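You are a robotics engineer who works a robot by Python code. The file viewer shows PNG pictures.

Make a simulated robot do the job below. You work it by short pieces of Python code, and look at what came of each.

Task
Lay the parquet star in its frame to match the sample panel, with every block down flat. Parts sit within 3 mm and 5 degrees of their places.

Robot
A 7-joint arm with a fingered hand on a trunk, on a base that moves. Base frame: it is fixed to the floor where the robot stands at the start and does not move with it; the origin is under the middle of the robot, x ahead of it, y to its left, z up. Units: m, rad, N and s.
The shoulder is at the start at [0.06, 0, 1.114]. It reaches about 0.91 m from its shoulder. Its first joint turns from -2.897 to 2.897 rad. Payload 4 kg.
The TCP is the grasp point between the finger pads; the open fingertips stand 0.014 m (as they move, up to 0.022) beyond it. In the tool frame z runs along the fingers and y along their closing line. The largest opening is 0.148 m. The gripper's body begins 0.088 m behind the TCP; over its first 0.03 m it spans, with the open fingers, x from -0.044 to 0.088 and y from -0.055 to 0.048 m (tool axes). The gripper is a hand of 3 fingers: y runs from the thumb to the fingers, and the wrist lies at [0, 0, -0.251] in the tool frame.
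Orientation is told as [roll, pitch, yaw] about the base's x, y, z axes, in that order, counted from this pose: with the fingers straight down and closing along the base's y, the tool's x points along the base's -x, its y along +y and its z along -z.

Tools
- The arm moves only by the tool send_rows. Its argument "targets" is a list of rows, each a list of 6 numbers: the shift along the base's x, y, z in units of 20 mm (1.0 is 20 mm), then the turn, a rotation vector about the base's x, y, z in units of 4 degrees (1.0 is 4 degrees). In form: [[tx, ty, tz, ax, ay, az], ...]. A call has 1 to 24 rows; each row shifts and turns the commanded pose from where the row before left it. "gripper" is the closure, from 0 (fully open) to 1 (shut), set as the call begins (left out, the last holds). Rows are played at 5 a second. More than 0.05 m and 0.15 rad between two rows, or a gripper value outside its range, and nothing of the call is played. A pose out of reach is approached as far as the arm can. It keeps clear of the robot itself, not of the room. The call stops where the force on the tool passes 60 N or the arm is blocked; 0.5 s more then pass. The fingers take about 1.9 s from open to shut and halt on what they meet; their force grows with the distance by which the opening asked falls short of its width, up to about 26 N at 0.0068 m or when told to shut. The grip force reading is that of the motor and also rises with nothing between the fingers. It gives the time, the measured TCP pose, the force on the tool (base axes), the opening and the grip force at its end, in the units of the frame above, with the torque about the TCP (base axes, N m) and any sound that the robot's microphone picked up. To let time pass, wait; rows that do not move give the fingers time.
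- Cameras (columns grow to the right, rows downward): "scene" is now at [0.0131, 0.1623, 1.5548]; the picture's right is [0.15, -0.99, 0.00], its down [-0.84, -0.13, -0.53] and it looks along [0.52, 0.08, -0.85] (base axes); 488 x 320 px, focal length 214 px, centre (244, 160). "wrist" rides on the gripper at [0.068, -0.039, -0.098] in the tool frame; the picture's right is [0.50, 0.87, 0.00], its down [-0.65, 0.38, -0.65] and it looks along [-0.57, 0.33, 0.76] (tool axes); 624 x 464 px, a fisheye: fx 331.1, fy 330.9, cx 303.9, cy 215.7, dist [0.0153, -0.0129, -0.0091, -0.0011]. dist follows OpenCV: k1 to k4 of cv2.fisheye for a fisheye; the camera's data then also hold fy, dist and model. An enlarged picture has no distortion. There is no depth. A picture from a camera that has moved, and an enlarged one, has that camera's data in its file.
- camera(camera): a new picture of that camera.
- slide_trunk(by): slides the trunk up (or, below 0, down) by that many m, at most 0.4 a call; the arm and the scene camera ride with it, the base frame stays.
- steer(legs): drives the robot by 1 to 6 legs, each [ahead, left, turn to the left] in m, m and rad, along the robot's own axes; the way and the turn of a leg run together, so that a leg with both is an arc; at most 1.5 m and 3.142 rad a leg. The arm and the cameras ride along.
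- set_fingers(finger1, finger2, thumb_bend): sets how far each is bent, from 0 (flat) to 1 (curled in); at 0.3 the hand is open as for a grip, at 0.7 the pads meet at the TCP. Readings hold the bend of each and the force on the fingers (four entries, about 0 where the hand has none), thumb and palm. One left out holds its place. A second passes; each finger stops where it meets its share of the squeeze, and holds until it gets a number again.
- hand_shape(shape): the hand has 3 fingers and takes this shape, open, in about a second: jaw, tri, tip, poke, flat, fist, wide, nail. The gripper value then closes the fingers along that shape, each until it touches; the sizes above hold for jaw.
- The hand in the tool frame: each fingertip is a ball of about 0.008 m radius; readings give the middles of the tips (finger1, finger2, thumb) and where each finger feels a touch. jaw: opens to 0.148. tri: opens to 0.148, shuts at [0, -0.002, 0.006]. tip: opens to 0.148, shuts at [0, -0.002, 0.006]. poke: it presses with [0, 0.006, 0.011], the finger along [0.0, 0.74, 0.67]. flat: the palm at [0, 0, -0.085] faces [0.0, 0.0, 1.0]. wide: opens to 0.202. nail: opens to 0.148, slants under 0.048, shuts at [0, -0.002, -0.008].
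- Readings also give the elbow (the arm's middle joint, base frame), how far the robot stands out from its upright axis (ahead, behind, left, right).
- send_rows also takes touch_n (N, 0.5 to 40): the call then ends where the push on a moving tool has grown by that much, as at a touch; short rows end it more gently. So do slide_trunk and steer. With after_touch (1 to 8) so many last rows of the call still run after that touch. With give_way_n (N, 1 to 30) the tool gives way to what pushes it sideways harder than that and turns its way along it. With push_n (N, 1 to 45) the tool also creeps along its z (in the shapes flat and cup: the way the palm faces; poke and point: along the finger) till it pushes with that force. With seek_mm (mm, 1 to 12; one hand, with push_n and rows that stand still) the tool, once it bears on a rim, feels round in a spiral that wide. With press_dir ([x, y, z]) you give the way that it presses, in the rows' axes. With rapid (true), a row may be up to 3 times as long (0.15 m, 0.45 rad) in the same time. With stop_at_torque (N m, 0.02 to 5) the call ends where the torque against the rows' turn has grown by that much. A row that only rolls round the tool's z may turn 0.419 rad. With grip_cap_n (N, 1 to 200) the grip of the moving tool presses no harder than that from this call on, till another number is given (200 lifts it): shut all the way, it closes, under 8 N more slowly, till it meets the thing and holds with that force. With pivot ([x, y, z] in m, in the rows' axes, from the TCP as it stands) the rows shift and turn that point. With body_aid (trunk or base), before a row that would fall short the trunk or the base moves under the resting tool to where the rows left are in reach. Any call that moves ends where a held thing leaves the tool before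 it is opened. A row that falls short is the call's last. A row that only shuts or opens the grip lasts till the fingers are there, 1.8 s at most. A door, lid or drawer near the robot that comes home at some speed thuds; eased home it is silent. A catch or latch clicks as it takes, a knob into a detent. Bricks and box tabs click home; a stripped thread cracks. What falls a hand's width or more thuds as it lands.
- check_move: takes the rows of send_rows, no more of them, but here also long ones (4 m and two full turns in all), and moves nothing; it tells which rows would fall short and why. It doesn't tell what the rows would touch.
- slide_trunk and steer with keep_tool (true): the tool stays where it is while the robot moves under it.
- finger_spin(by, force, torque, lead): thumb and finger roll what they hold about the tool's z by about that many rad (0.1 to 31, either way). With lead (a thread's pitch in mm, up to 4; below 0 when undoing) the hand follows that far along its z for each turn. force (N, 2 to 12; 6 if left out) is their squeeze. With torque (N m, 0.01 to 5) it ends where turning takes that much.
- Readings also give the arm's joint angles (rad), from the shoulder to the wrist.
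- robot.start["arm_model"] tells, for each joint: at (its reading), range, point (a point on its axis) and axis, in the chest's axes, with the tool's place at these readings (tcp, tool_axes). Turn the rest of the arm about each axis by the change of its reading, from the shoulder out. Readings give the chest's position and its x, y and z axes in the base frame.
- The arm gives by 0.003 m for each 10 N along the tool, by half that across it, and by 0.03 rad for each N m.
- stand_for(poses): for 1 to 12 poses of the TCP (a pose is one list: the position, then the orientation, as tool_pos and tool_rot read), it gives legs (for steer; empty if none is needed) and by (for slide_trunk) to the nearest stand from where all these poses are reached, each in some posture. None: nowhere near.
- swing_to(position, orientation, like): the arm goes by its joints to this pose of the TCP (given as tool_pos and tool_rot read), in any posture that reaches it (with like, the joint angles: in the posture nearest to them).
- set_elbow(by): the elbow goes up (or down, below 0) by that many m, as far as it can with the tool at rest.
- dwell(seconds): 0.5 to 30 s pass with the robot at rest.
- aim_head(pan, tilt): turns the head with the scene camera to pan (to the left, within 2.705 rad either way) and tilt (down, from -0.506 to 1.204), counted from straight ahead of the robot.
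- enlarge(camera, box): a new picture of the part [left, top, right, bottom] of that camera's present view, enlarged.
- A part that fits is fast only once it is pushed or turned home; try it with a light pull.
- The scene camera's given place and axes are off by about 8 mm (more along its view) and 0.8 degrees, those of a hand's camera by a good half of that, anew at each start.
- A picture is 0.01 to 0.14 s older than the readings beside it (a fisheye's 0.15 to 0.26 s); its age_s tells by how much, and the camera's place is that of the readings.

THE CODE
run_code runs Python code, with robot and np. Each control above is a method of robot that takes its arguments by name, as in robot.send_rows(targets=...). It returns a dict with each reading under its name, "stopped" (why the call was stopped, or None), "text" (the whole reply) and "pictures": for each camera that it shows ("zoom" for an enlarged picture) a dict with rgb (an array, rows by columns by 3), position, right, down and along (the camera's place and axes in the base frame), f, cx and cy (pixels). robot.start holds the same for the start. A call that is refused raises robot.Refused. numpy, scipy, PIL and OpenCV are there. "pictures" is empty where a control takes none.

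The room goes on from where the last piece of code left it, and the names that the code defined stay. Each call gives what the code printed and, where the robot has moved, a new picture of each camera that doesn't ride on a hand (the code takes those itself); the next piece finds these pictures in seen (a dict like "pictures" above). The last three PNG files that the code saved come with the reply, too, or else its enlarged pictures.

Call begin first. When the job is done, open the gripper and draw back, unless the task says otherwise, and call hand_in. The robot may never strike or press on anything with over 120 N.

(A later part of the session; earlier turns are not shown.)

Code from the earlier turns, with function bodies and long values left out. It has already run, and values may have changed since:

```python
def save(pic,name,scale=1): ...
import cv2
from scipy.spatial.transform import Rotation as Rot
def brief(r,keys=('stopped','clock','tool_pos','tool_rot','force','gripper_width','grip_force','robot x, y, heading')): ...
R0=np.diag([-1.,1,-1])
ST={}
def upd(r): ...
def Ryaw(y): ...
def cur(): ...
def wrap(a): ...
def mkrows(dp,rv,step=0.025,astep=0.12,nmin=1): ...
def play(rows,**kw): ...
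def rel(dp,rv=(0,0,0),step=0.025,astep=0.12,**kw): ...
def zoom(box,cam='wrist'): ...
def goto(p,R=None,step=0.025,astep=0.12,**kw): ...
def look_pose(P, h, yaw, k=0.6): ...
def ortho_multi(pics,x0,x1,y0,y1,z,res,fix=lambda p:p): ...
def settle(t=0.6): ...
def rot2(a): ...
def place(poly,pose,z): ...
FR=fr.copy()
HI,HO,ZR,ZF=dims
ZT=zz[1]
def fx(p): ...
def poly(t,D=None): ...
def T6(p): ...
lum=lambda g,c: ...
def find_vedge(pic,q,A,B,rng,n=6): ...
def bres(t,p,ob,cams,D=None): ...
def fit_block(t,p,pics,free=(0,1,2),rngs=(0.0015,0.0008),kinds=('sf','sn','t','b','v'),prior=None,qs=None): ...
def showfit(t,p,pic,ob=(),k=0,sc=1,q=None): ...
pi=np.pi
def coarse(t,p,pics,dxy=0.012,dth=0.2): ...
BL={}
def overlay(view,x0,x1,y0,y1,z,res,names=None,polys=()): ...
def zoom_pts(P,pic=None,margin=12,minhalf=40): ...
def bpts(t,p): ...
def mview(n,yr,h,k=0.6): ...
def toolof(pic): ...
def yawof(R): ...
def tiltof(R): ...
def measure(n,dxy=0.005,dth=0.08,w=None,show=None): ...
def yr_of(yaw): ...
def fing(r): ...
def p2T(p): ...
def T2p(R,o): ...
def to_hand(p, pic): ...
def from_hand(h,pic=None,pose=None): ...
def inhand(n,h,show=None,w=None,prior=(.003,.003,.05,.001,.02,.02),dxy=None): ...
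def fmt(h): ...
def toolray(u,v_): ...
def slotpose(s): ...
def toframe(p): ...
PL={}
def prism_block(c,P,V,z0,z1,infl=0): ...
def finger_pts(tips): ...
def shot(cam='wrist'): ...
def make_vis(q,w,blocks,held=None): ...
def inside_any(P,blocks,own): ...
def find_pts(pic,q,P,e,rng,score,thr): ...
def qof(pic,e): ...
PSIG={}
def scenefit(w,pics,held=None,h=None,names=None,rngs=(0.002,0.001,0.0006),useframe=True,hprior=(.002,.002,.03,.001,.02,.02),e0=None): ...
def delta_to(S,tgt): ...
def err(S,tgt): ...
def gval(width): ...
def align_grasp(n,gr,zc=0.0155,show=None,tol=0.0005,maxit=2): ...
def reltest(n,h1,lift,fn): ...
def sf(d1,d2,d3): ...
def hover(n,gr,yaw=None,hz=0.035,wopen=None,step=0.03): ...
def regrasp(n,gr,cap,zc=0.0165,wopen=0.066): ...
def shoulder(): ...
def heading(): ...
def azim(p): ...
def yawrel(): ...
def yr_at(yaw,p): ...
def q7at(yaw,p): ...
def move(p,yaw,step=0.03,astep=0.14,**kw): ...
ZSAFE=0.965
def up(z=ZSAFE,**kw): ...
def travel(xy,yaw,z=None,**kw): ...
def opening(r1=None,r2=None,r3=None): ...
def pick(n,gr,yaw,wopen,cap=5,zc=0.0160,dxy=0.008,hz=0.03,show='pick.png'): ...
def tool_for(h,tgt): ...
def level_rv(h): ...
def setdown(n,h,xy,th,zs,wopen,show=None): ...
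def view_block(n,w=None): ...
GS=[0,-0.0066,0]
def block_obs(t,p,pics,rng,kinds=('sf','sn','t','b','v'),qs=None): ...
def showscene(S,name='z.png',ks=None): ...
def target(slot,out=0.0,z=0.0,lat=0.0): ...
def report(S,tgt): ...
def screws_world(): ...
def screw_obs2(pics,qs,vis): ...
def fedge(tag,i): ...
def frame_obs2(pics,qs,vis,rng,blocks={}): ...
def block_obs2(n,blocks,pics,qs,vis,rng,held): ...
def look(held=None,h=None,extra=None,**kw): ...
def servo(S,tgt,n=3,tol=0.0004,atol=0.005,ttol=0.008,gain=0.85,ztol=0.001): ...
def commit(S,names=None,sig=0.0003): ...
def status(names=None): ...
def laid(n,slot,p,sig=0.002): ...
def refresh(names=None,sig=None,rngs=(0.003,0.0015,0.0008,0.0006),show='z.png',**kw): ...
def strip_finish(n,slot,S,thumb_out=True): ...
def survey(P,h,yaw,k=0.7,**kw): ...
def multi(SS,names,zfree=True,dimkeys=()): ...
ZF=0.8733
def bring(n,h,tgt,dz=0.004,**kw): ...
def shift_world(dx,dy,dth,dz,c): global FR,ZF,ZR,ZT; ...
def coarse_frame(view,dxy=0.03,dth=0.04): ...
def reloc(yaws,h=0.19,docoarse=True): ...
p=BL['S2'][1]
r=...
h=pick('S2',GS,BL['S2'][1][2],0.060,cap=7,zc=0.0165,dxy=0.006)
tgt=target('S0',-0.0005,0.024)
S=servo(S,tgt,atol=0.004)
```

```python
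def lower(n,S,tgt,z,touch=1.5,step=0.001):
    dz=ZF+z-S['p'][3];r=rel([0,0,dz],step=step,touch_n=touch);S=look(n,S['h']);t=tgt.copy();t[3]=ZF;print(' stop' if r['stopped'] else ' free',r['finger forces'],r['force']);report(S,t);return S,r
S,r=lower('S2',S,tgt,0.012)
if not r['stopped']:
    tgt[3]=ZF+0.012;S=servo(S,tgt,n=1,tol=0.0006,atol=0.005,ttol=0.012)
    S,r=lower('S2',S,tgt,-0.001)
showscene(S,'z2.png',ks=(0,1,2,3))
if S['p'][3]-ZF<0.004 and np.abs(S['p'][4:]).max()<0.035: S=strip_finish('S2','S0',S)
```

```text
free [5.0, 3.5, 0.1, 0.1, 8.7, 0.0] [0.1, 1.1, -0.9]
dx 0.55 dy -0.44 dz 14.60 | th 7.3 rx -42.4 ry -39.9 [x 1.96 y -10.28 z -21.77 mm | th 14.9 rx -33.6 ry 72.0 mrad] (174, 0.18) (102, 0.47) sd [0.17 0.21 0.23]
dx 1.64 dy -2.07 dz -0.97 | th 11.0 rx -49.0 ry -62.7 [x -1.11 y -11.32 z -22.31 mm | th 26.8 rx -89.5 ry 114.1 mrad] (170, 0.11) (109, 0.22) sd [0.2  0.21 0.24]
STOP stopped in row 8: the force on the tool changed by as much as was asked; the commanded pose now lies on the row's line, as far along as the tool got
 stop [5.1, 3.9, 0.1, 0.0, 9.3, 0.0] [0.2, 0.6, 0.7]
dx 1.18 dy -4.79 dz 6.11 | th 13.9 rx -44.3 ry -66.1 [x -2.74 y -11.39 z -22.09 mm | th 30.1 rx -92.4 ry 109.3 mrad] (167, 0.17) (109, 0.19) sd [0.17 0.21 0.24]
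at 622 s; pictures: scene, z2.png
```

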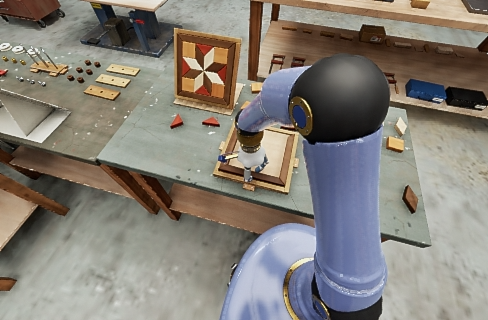

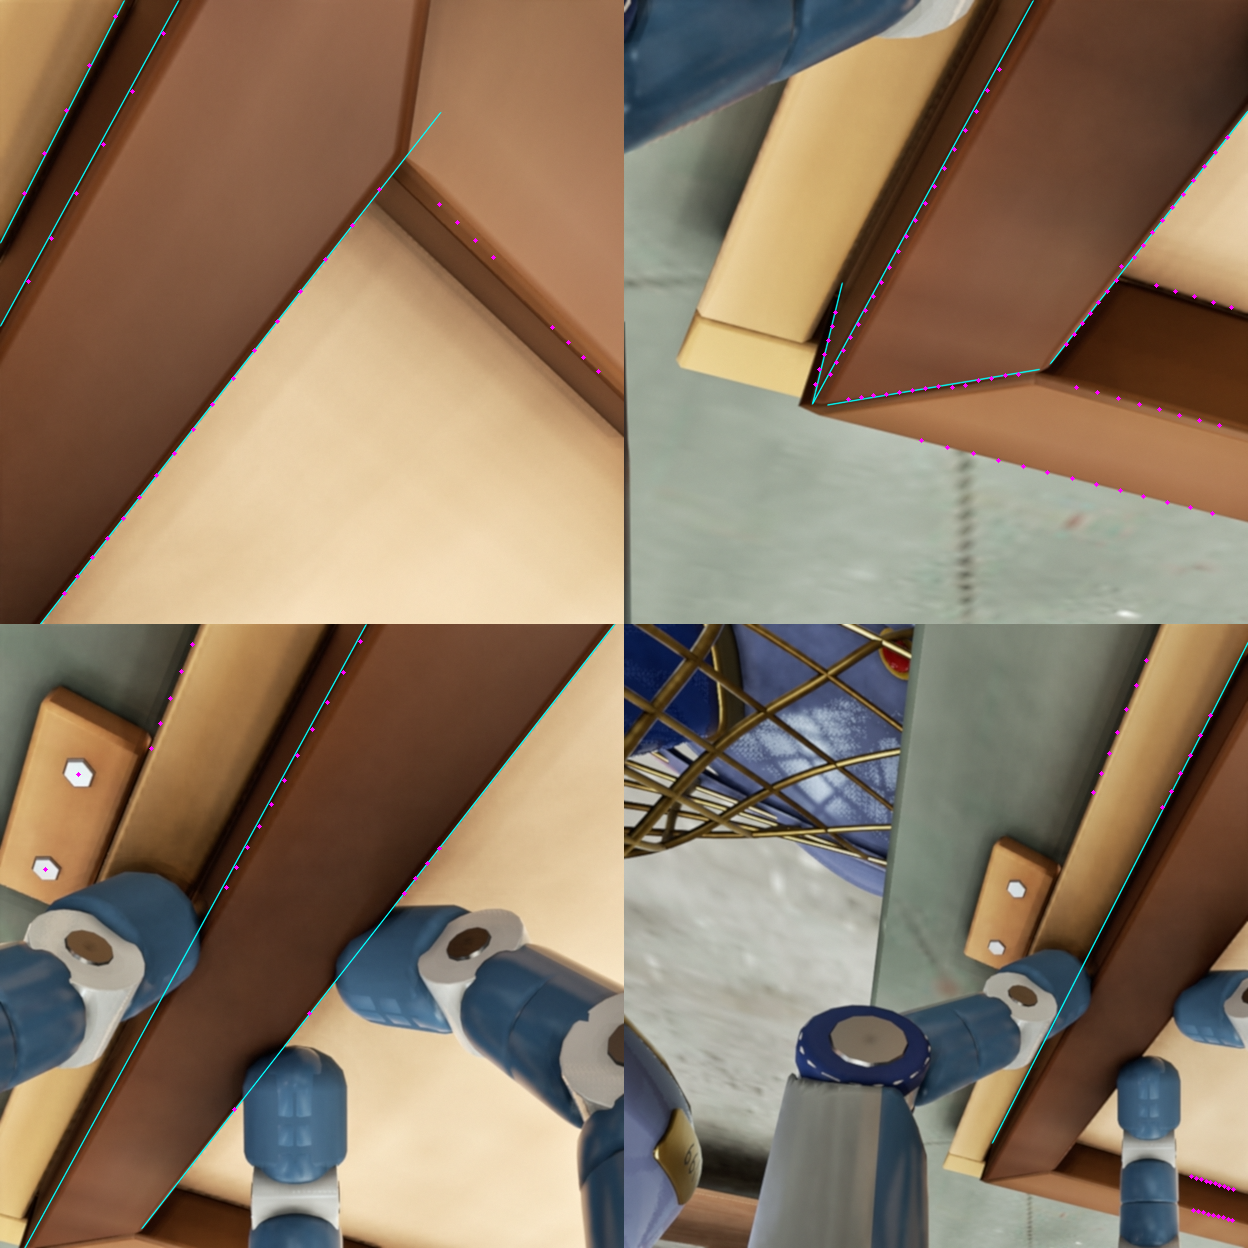

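```python
sc=shot('scene');z=zoom([208,140,300,200],'scene');save(z,'z.png',2)
z=zoom([205,155,255,188],'scene');save(z,'z2.png',2)
z=zoom([250,165,300,198],'scene');save(z,'z3.png',2);fing(ST)
```

```text
{'tool_pos': [0.904, 0.0924, 0.9031], 'tool_rot': [0.024, -0.068, 1.536], 'force': [-0.4, 0.1, 0.0], 'gripper_width': 0.0308, 'grip_force': 7.0, 'bend': [0.66, 0.65, 0.6], 'finger forces': [5.1, 4.0, 0.0, 0.0, 9.3, 0.0], 'fingertips': [[0.0129, 0.009, 0.0043], [-0.0159, 0.009, 0.0039], [0.0001, -0.0268, 0.0059]], 'touch': [[0.0136, 0.0031, 0.0058], [-0.0156, 0.0044, 0.0109], [0.0, -0.0217, 0.0067]]}
at 622 s; pictures: z.png, z2.png, z3.png
```

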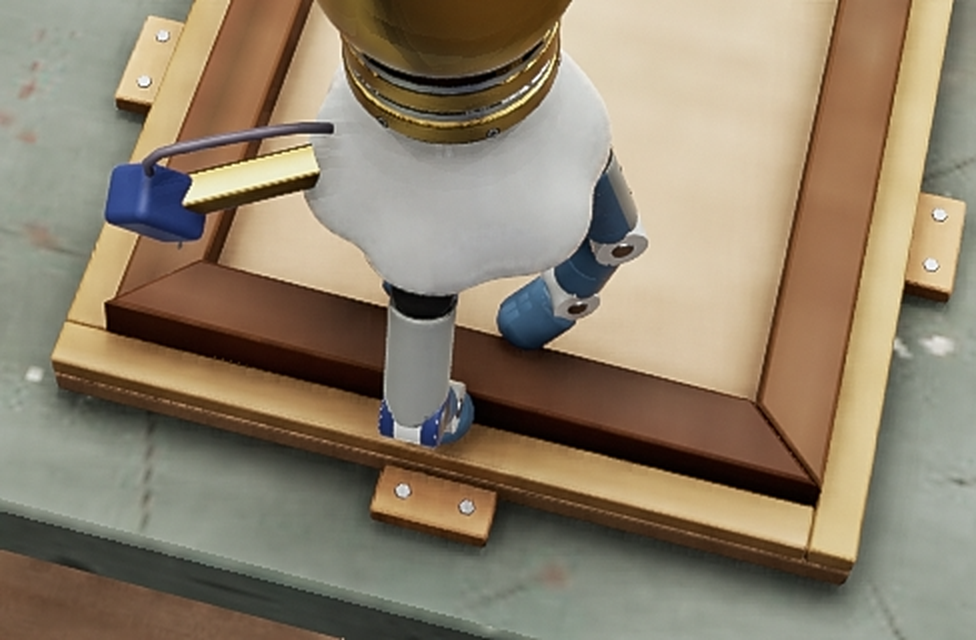

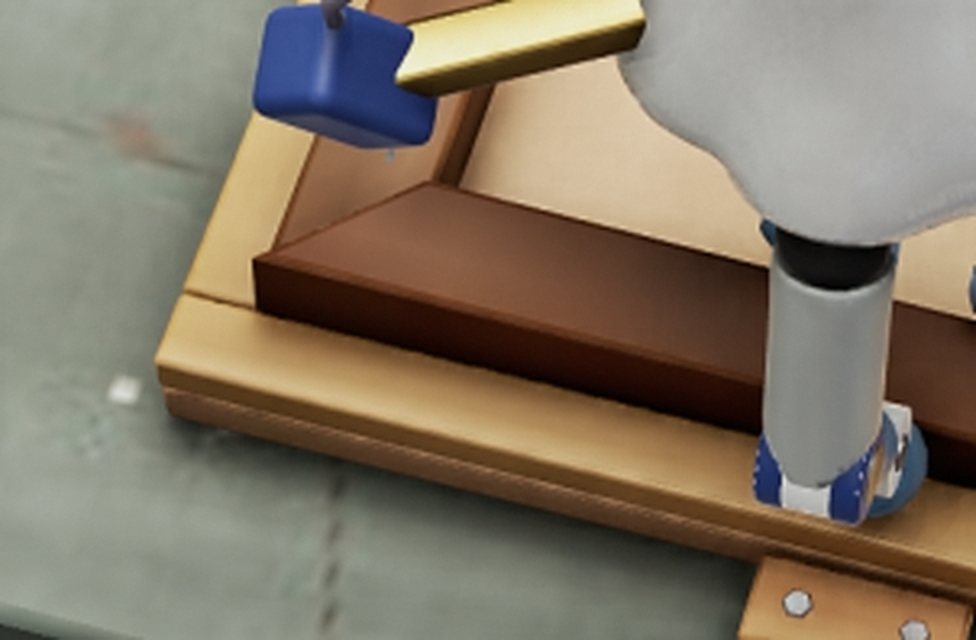

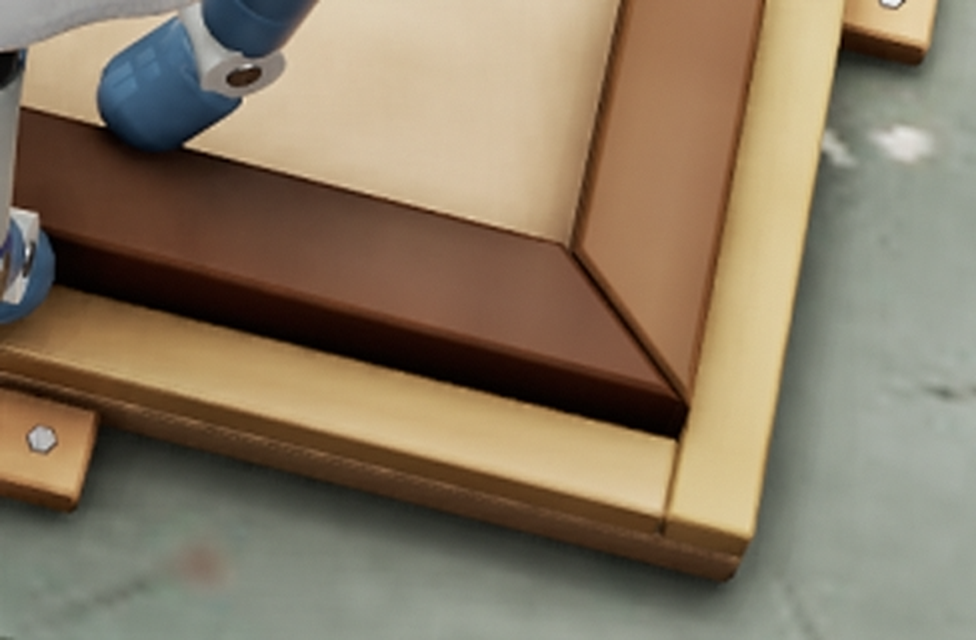

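```python
p=S['p'].copy();t0_=target('S0');p[1]=t0_[1]-0.001;p[3]=ZF+0.0047;p[4]=-0.037;p[5]=-0.03;p[0]=t0_[0]+0.0005
def to_hand2(p,pose):
    tp,tR=pose;Hh=tR@R0;R,o=T6(p);return T2p(Hh.T@R,Hh.T@(o-tp))
h=to_hand2(p,S['tool']);S2_=scenefit(S['w'],S['pics'],'S2',h,e0=S['e'],rngs=(0.0014,0.001,0.0006));report(S2_,t0_);showscene(S2_,'z2.png',ks=(0,1,2,3))
print([(o[1],o[2],len(o[3])) for o in S2_['OB']['S2']])
R,o=T6(S2_['p']);V=np.c_[poly('S'),np.zeros(4)]@R.T+o;print((np.c_[(V[:,:2]-FR[:2])@rot2(-FR[2]).T,V[:,2]-ZF]*1e3).round(2))
for n in ('S1','S4'): print(n,(place(poly('S'),toframe(S2_['blocks'][n][1]),0)[:,:2]*1e3).round(2).tolist())
```

```text
dx -0.50 dy -1.93 dz 4.29 | th 10.5 rx -39.4 ry -28.5 [x -0.06 y -10.17 z -24.14 mm | th 25.6 rx -54.6 ry 105.7 mrad] (171, 0.15) (103, 0.21) sd [0.17 0.21 0.24]
[('t', 0, 14), ('v', 0, 6), ('sf', 1, 17), ('sf', 1, 19), ('sf', 1, 6), ('sf', 2, 3), ('sn', 3, 7), ('sn', 3, 20), ('sn', 3, 11)]
[[ 119.54  118.78   -0.07]
 [  94.6    93.32    0.19]
 [  96.49  -97.47    7.66]
 [ 121.93 -122.37    9.38]]
S1 [[-121.22, 121.87], [-96.07, 96.62], [94.88, 96.23], [120.13, 121.38]]
S4 [[120.51, -121.22], [95.23, -96.1], [-95.72, -96.68], [-120.84, -121.96]]
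at 622 s; pictures: z2.png
```

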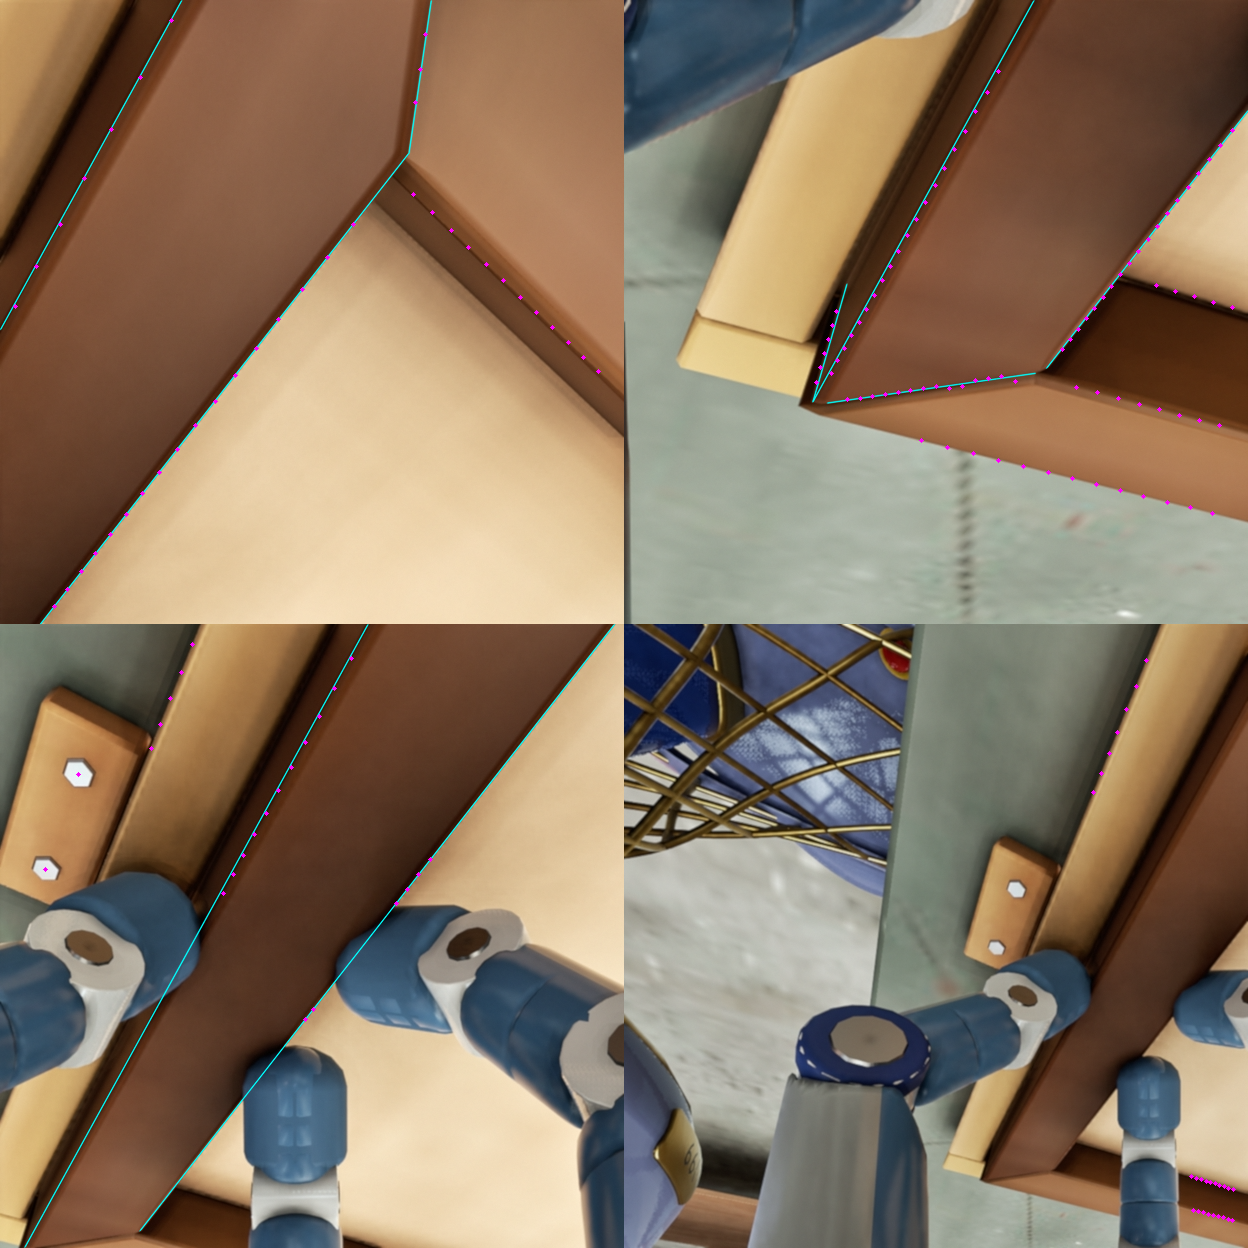

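```python
rel([-0.0002,0.0021,0],[0,0,-0.011],step=0.0007,touch_n=3);S=look('S2',S2_['h'],rngs=(0.0014,0.001,0.0006));report(S,t0_);print(ST['finger forces'],ST['force'])
sc=shot('scene');z=zoom([208,140,300,200],'scene');save(z,'z.png',2);showscene(S,'z2.png',ks=(0,1,2,3))
```

```text
dx 0.54 dy 0.64 dz 5.36 | th -4.3 rx -35.4 ry -50.8 [x 0.26 y -10.87 z -23.04 mm | th 21.5 rx -77.5 ry 100.0 mrad] (166, 0.14) (96, 0.22) sd [0.17 0.21 0.24]
[3.6, 2.2, 0.0, 0.0, 6.4, 0.0] [0.6, -1.3, -1.0]
at 624 s; pictures: scene, z.png, z2.png
```

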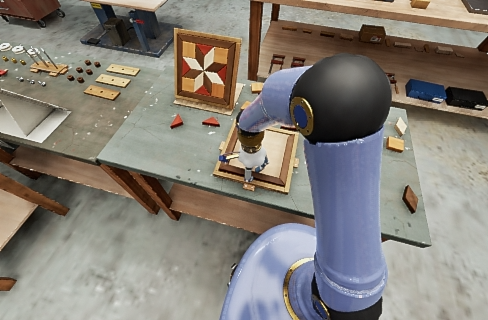

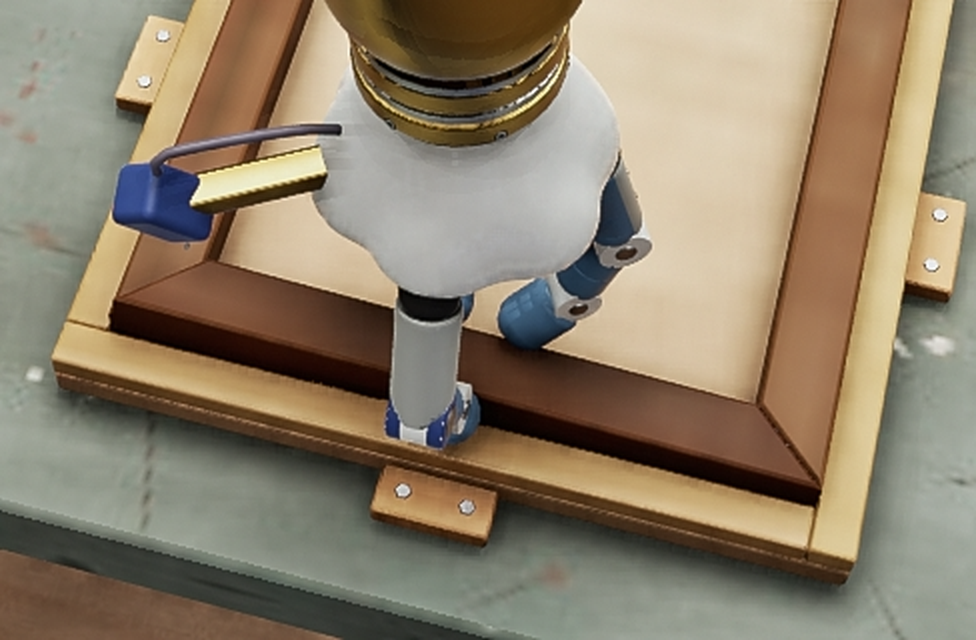

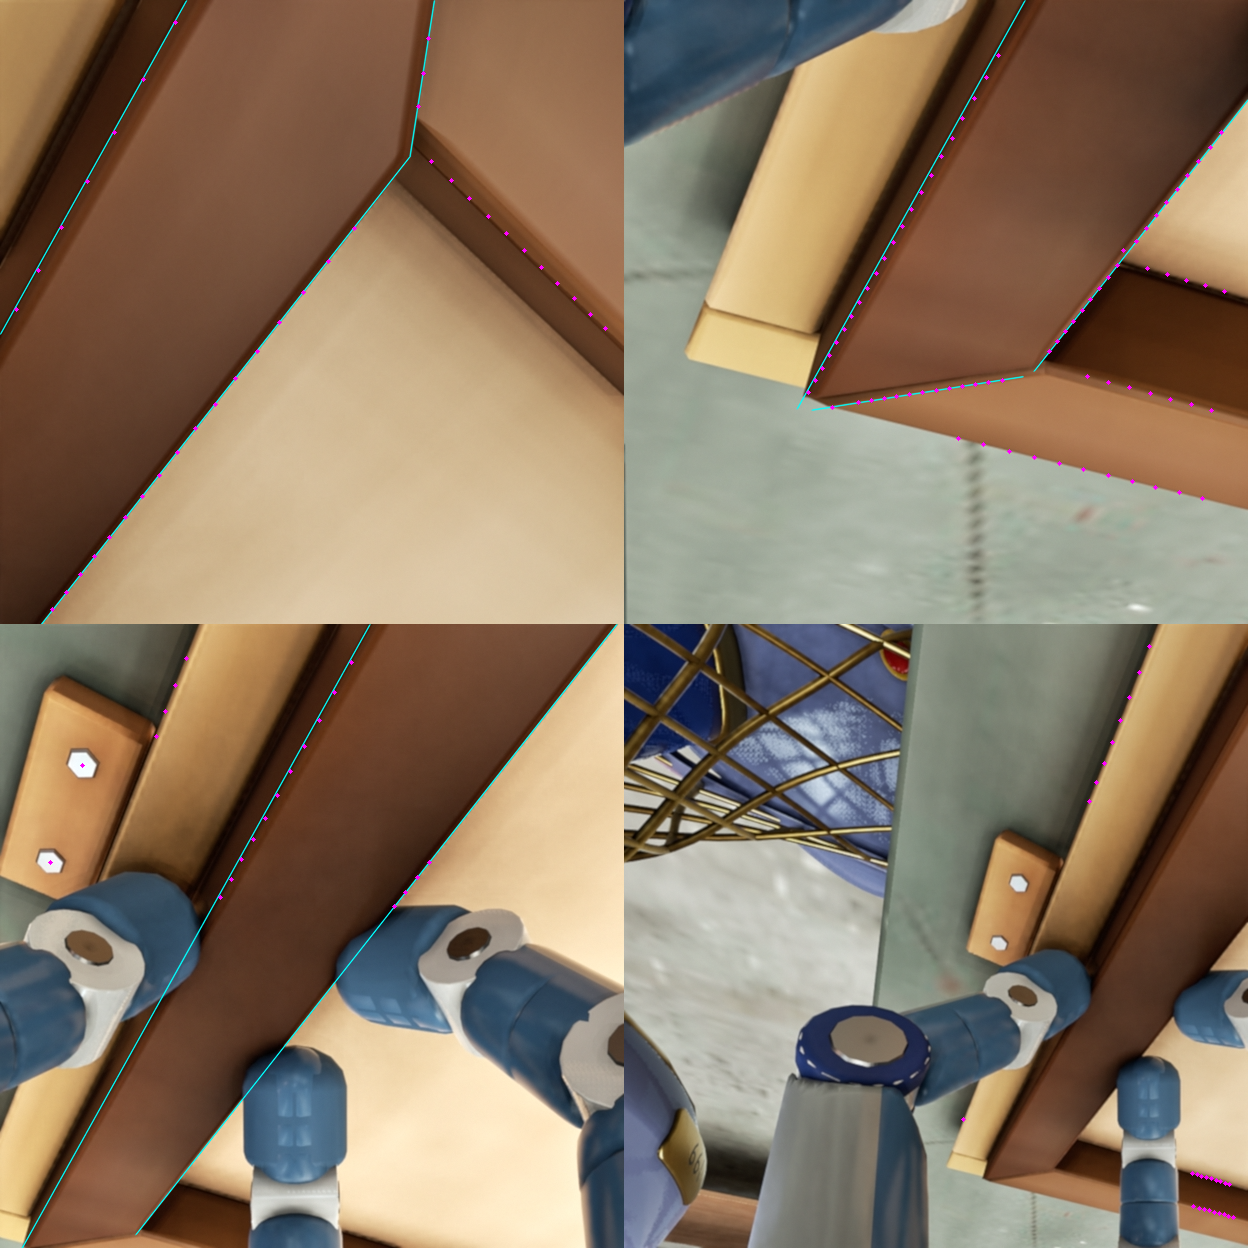

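```python
r=rel([0,0,-0.004],step=0.001,touch_n=2);print(r['finger forces'],r['force'])
play([[0]*6]*4,gripper=gval(0.075));settle()
sc=shot('scene');z=zoom([208,140,300,200],'scene');save(z,'z.png',2)
rel([0,0,0.02],tiltof(cur()[1]),step=0.005);laid('S2','S0',target('S0'));S=refresh(['S2'],0.0015,show='z2.png');status()
```

```text
STOP stopped in row 4: the force on the tool changed by as much as was asked; the commanded pose now lies on the row's line, as far along as the tool got
[3.4, 2.3, 0.1, 0.1, 6.9, 0.0] [2.7, -0.8, -1.5]
S1@S1 out 0.24 lat 0.57 mm  turn 0.3 mrad
S4@S3 out 0.47 lat -0.21 mm  turn 2.3 mrad
S2@S0 out -1.21 lat 0.00 mm  turn -3.4 mrad
at 630 s; pictures: scene, z.png, z2.png
```

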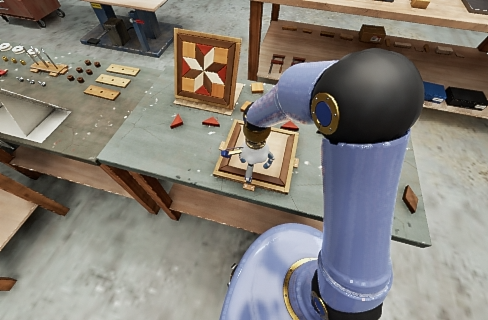

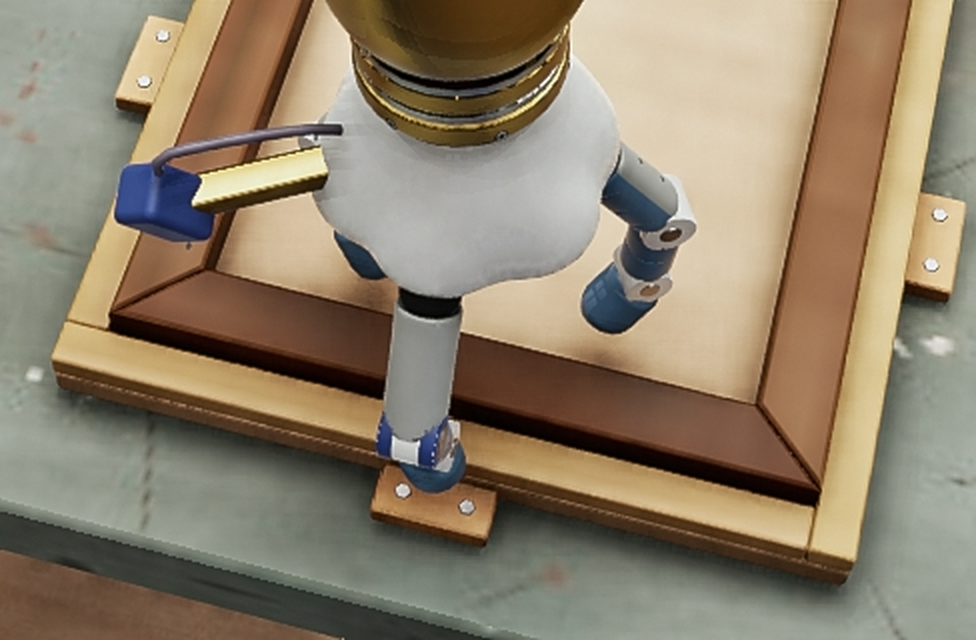

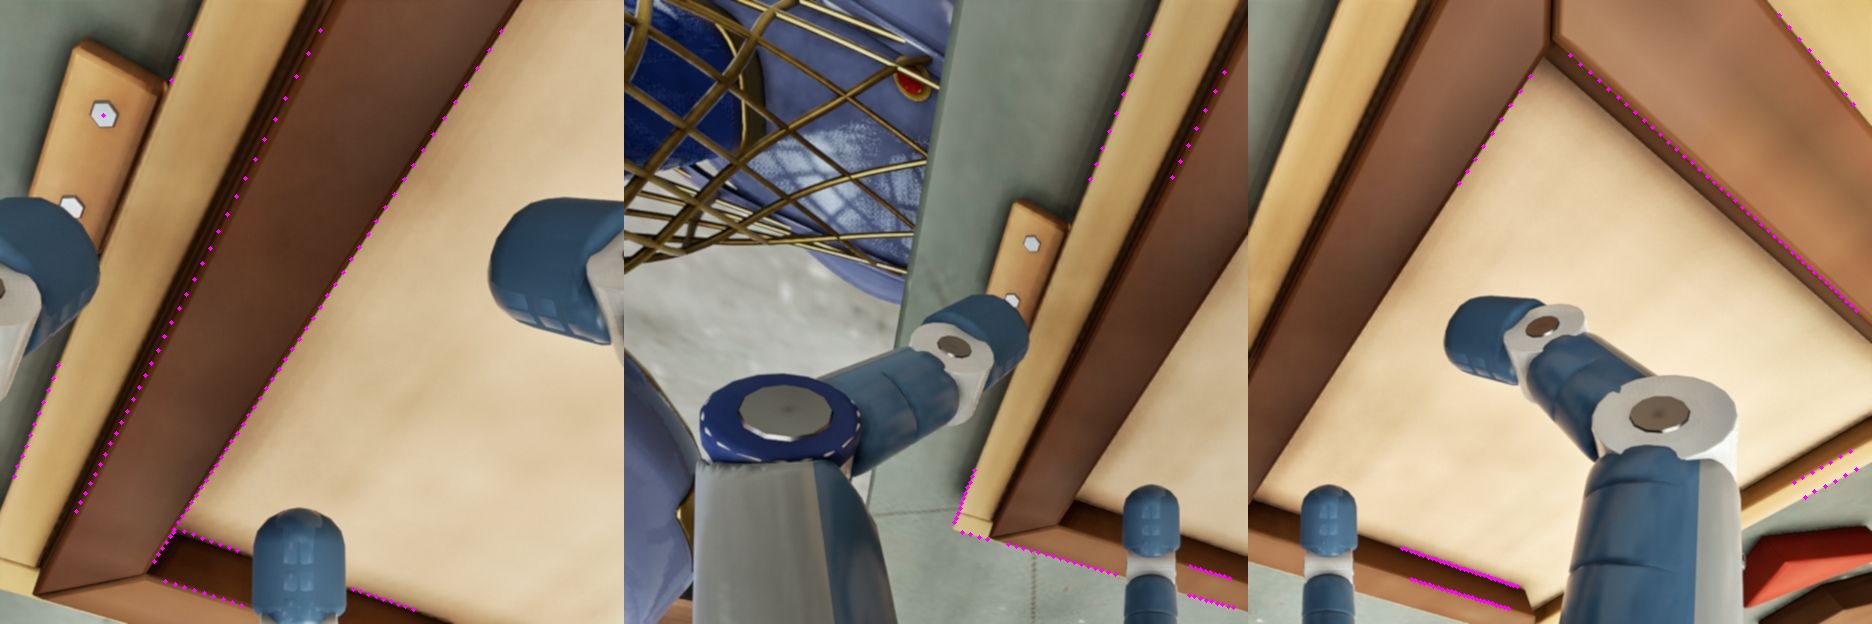

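```python
def push_strip(n,flip=False):
    slot=PL[n];s=slotpose(slot);u=s[:2]-FR[:2];u/=np.linalg.norm(u);p=BL[n][1]
    if not flip:
        r_=0.052;xy=p[:2]-u*(0.0126+0.0075+0.006-r_/2);yaw=s[2]
    play([[0]*6]*2,gripper=gval(2*r_-0.016))
    if np.linalg.norm(np.array(ST['tool_pos'][:2])-xy)>0.03 or abs(wrap(yawof(cur()[1])-yaw))>0.2: travel(xy,yaw,ZF+0.045)
    else: move([*xy,ZF+0.045],yaw,step=0.01)
    settle(0.5);r=rel([0,0,ZF+0.0195-ST['tool_pos'][2]],step=0.004,touch_n=3)
    r=rel(np.r_[u*0.014,0],step=0.0015,touch_n=2.0);print(' push',r['finger forces'],r['force'])
    rel(np.r_[-u*0.004,0],step=0.002);rel([0,0,0.03],step=0.006)
    BL[n][1][:3]=target(slot,0.0004)[:3]
    S2=refresh([n],0.0015);status();return S2
S=push_strip('S2')
```

```text
STOP stopped in row 10: the force on the tool changed by as much as was asked; the commanded pose now lies on the row's line, as far along as the tool got
 push [0.5, 1.0, 0.1, 0.0, 0.0, 0.0] [-1.4, 0.3, -0.6]
S1@S1 out -0.10 lat 0.57 mm  turn -1.9 mrad
S4@S3 out 0.35 lat -0.09 mm  turn 3.3 mrad
S2@S0 out 0.67 lat 0.42 mm  turn 1.9 mrad
at 639 s; pictures: scene, z.png
```

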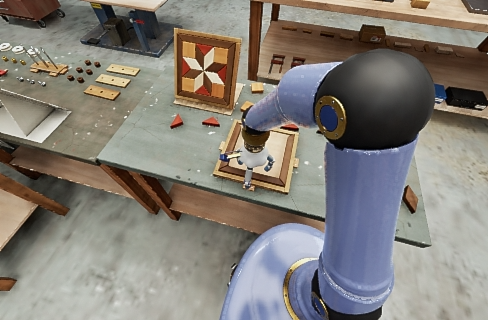

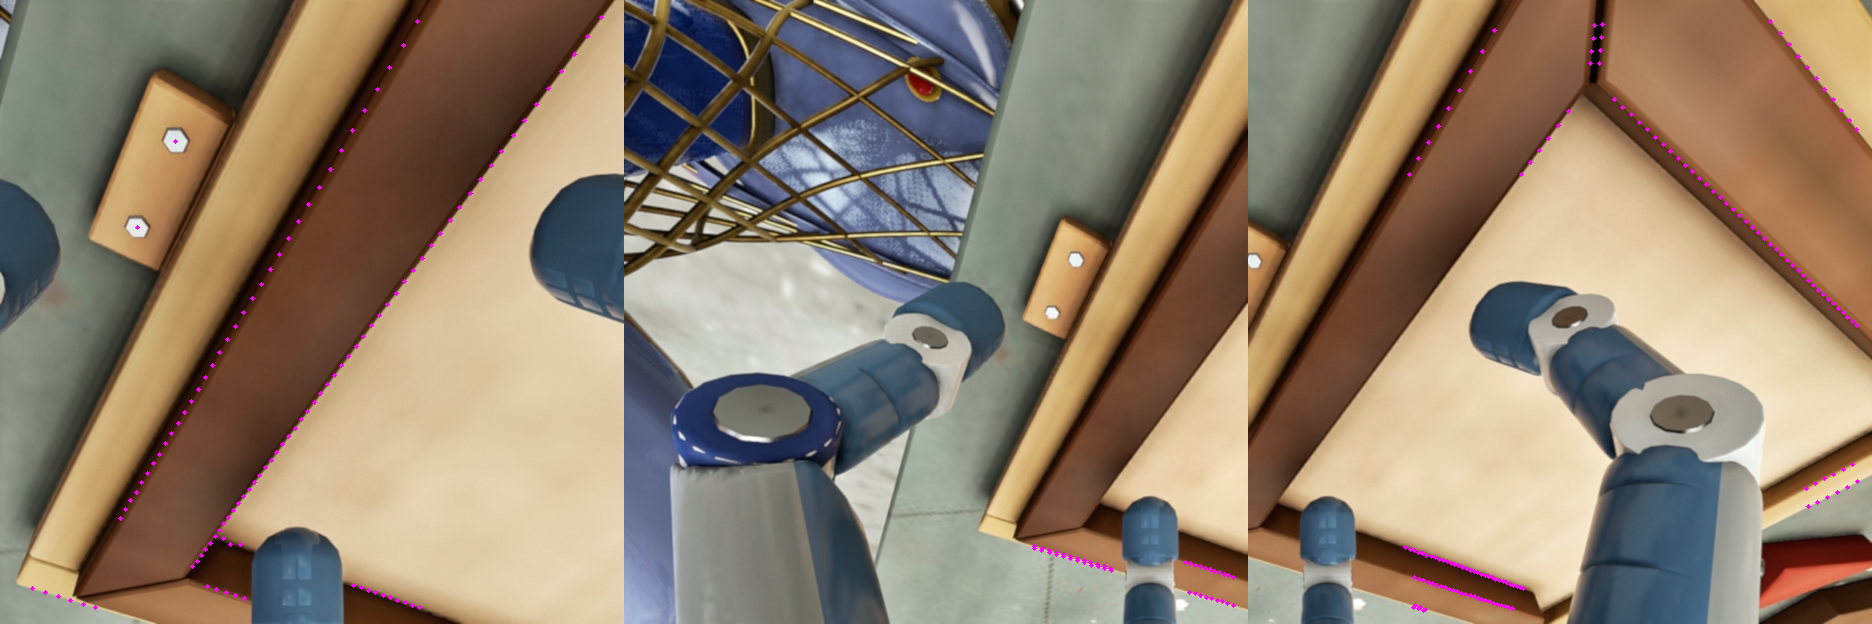

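```python
def resurvey(views,names=None,sig=0.001,show=True):
    names=names or list(PL)
    for n in names: PSIG[n]=max(PSIG.get(n,0),sig)
    SS=[survey(P,h,yaw,k) for P,h,yaw,k in views]
    for n in names:
        ps=[S_['blocks'][n][1] for S_ in SS if n in S_['act']]
        if ps: BL[n][1]=np.mean(ps,0)
    z_,D_,Pb=multi(SS,names,False)
    for n,pb in zip(names,Pb): BL[n][1][:3]=pb;PSIG[n]=0.00025
    status(names)
    if show:
        for j,S_ in enumerate(SS[-2:]): showscene(S_,'s%d.png'%j)
    return SS
SS=resurvey([((0.80,0.098),0.20,pi/3+0.2,0.55),((0.76,0.098),0.17,5*pi/6,0.55),((0.80,0.098),0.20,4*pi/3-0.2,0.55)])
for n in PL: print(n,(place(poly('S'),toframe(BL[n][1]),0)[:,:2]*1e3).round(2).tolist())
```

```text
z 0.87333 {} [0.] 0.19
S1@S1 out 0.42 lat 0.64 mm  turn 0.5 mrad
S4@S3 out 0.39 lat -0.65 mm  turn 0.2 mrad
S2@S0 out 0.55 lat 0.24 mm  turn 0.7 mrad
S1 [[-121.32, 121.56], [-96.11, 96.37], [94.84, 96.47], [120.03, 121.69]]
S4 [[120.02, -121.56], [94.82, -96.37], [-96.13, -96.41], [-121.33, -121.62]]
S2 [[121.66, 120.93], [96.47, 95.71], [96.62, -95.24], [121.84, -120.42]]
at 649 s; pictures: scene, s0.png, s1.png
```

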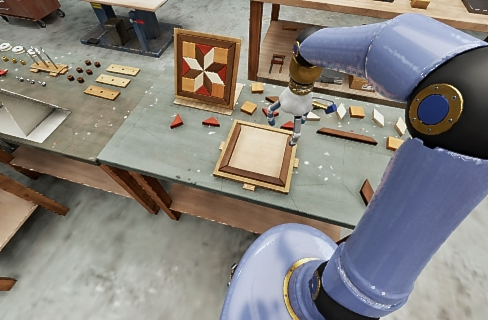

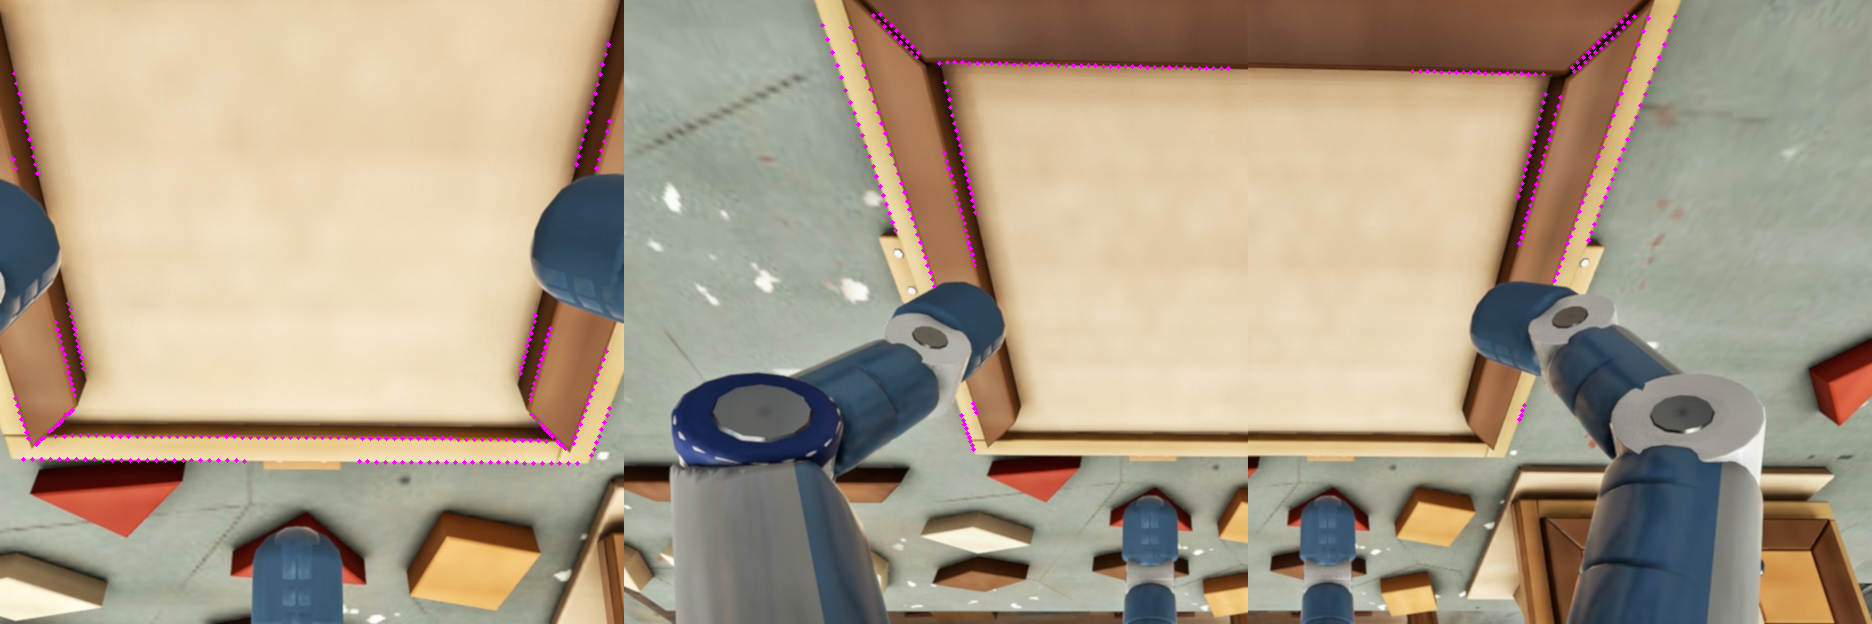

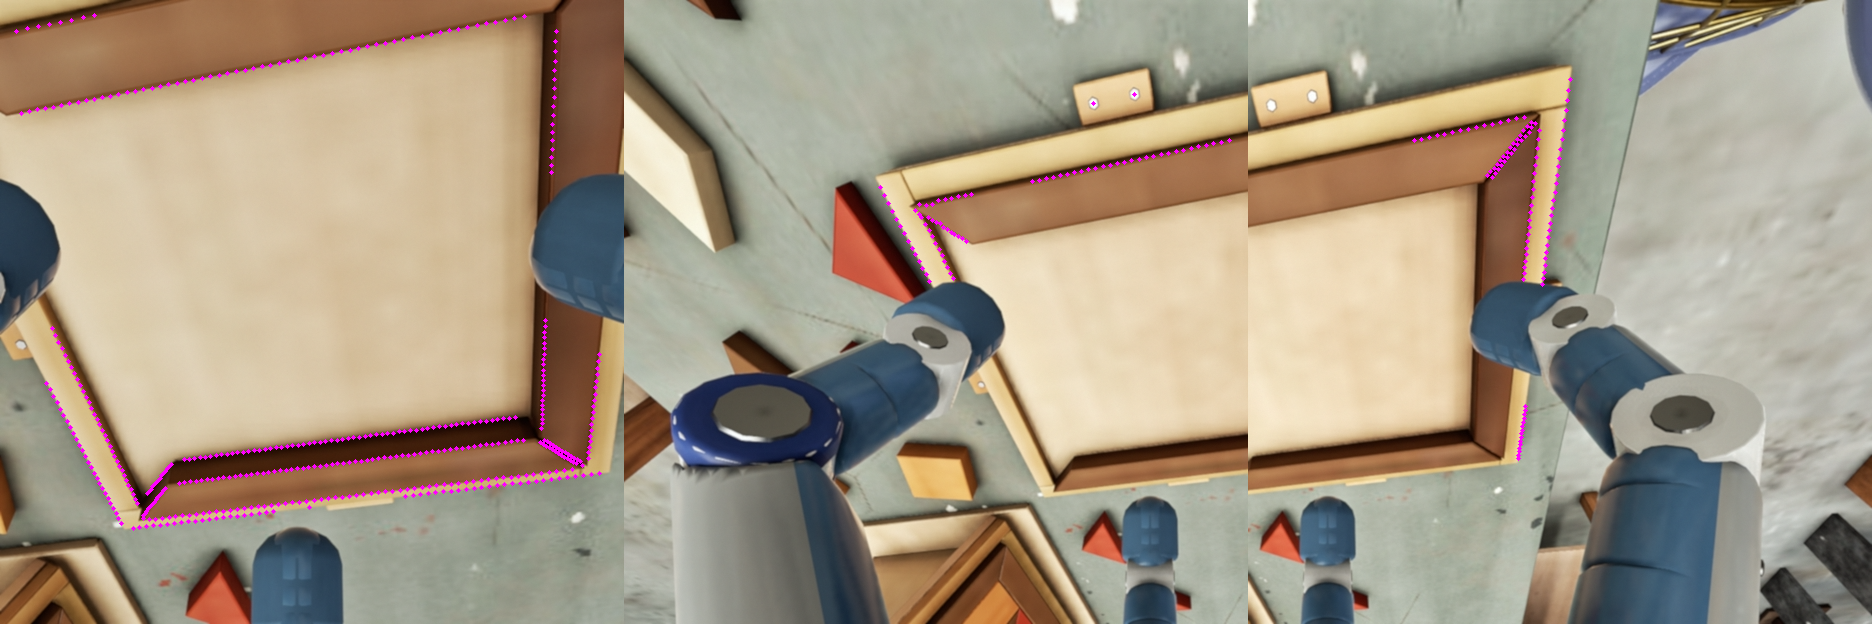

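```python
BETA={0:5*pi/6,1:pi/6,2:-pi/2}
def fw(xy): return FR[:2]+rot2(FR[2])@np.asarray(xy,float)
def poke_pose(ball,z,ang,j,r_=0.06,al=0.22):
    yaw=ang+pi-BETA[j];d=np.array([np.cos(ang),np.sin(ang),0]);R=Rot.from_rotvec(np.cross(d,[0,0,1.])*al).as_matrix()@Ryaw(yaw)
    tip=R0@np.array([r_*np.cos(BETA[j]),r_*np.sin(BETA[j]),-0.006]);return np.r_[ball,z]-R@tip,R,yaw,tip
def poke(ball,ang,dist,touch=2.0,zc=0.0165,j=None,vision=True,back=0.003,rise=0.03,r_=0.06):
    """ball: start of the fingertip's centre (world xy); pushes along ang by dist or until the force"""
    ball=np.asarray(ball,float)
    if j is None:
        c=[(abs(q7at(ang+pi-BETA[k],ball)-ST['joint angles'][6])*0.5+abs(q7at(ang+pi-BETA[k],ball))+(0 if k==2 else 0.8),k) for k in range(3) if abs(q7at(ang+pi-BETA[k],ball))<2.6];j=min(c)[1]
    tp,R,yaw,tip=poke_pose(ball,ZF+0.036,ang,j,r_);d=np.array([np.cos(ang),np.sin(ang),0])
    p0,Rc=cur()
    if np.linalg.norm(Rot.from_matrix(R@Rc.T).as_rotvec())>0.1 or np.linalg.norm((tp-p0)[:2])>0.06:
        up();move([tp[0],tp[1],ZSAFE],yaw,gripper=gval(2*r_-0.016));goto([tp[0],tp[1],ZSAFE],R,astep=0.08)
    goto(tp,R,step=0.012)
    if vision: S=look(rngs=(0.002,0.001,0.0006));tp_,R_=S['tool']
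    else: settle(0.5);tp_,R_=cur()
    b=tp_+R_@tip;dp=np.r_[ball,ZF+zc]-b
    r=play(mkrows([dp[0],dp[1],0],[0,0,0],0.004)+mkrows([0,0,dp[2]],[0,0,0],0.003),touch_n=2.5)
    if r['stopped']: print('poke: touched on the way down',r['tool_pos'],r['touch']);rel([0,0,rise],step=0.006);return None
    p1=np.array(r['tool_pos']);r=rel(d*dist,step=0.001,touch_n=touch);print(' poke finger',j,'went %.1f mm'%((np.array(r['tool_pos'])-p1)@d*1e3),r['finger forces'],r['force'])
    play(mkrows(-d*back,[0,0,0],0.0015)+mkrows([0,0,rise-0.01],[0,0,0],0.005));return r
poke(fw([-0.1125,0.0935]),FR[2]+0.35,0.012,zc=0.0175)
poke(fw([-0.1125,-0.0935]),FR[2]-0.35,0.012,zc=0.0175)
SS=resurvey([((0.76,0.098),0.17,5*pi/6,0.55)],sig=0.002)
for n in PL: print(n,(place(poly('S'),toframe(BL[n][1]),0)[:,:2]*1e3).round(2).tolist())
```

```text
poke finger 1 went 11.8 mm [0.1, 1.5, 0.0, 0.0, 0.0, 0.0] [-0.5, -1.6, -0.9]
 poke finger 1 went 12.1 mm [0.0, 1.9, 0.1, 0.0, 0.1, 0.0] [-1.6, 1.1, 0.3]
z 0.87333 {} [0.] 0.1
S1@S1 out 0.53 lat -0.53 mm  turn 0.1 mrad
S4@S3 out -0.07 lat 0.57 mm  turn 2.7 mrad
S2@S0 out 0.65 lat 1.38 mm  turn 0.5 mrad
S1 [[-120.14, 121.71], [-94.94, 96.52], [96.01, 96.53], [121.21, 121.74]]
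S4 [[121.28, -120.81], [96.01, -95.68], [-94.94, -96.18], [-120.07, -121.45]]
S2 [[121.78, 122.06], [96.59, 96.85], [96.7, -94.1], [121.91, -119.29]]
at 677 s; pictures: scene, s0.png
```

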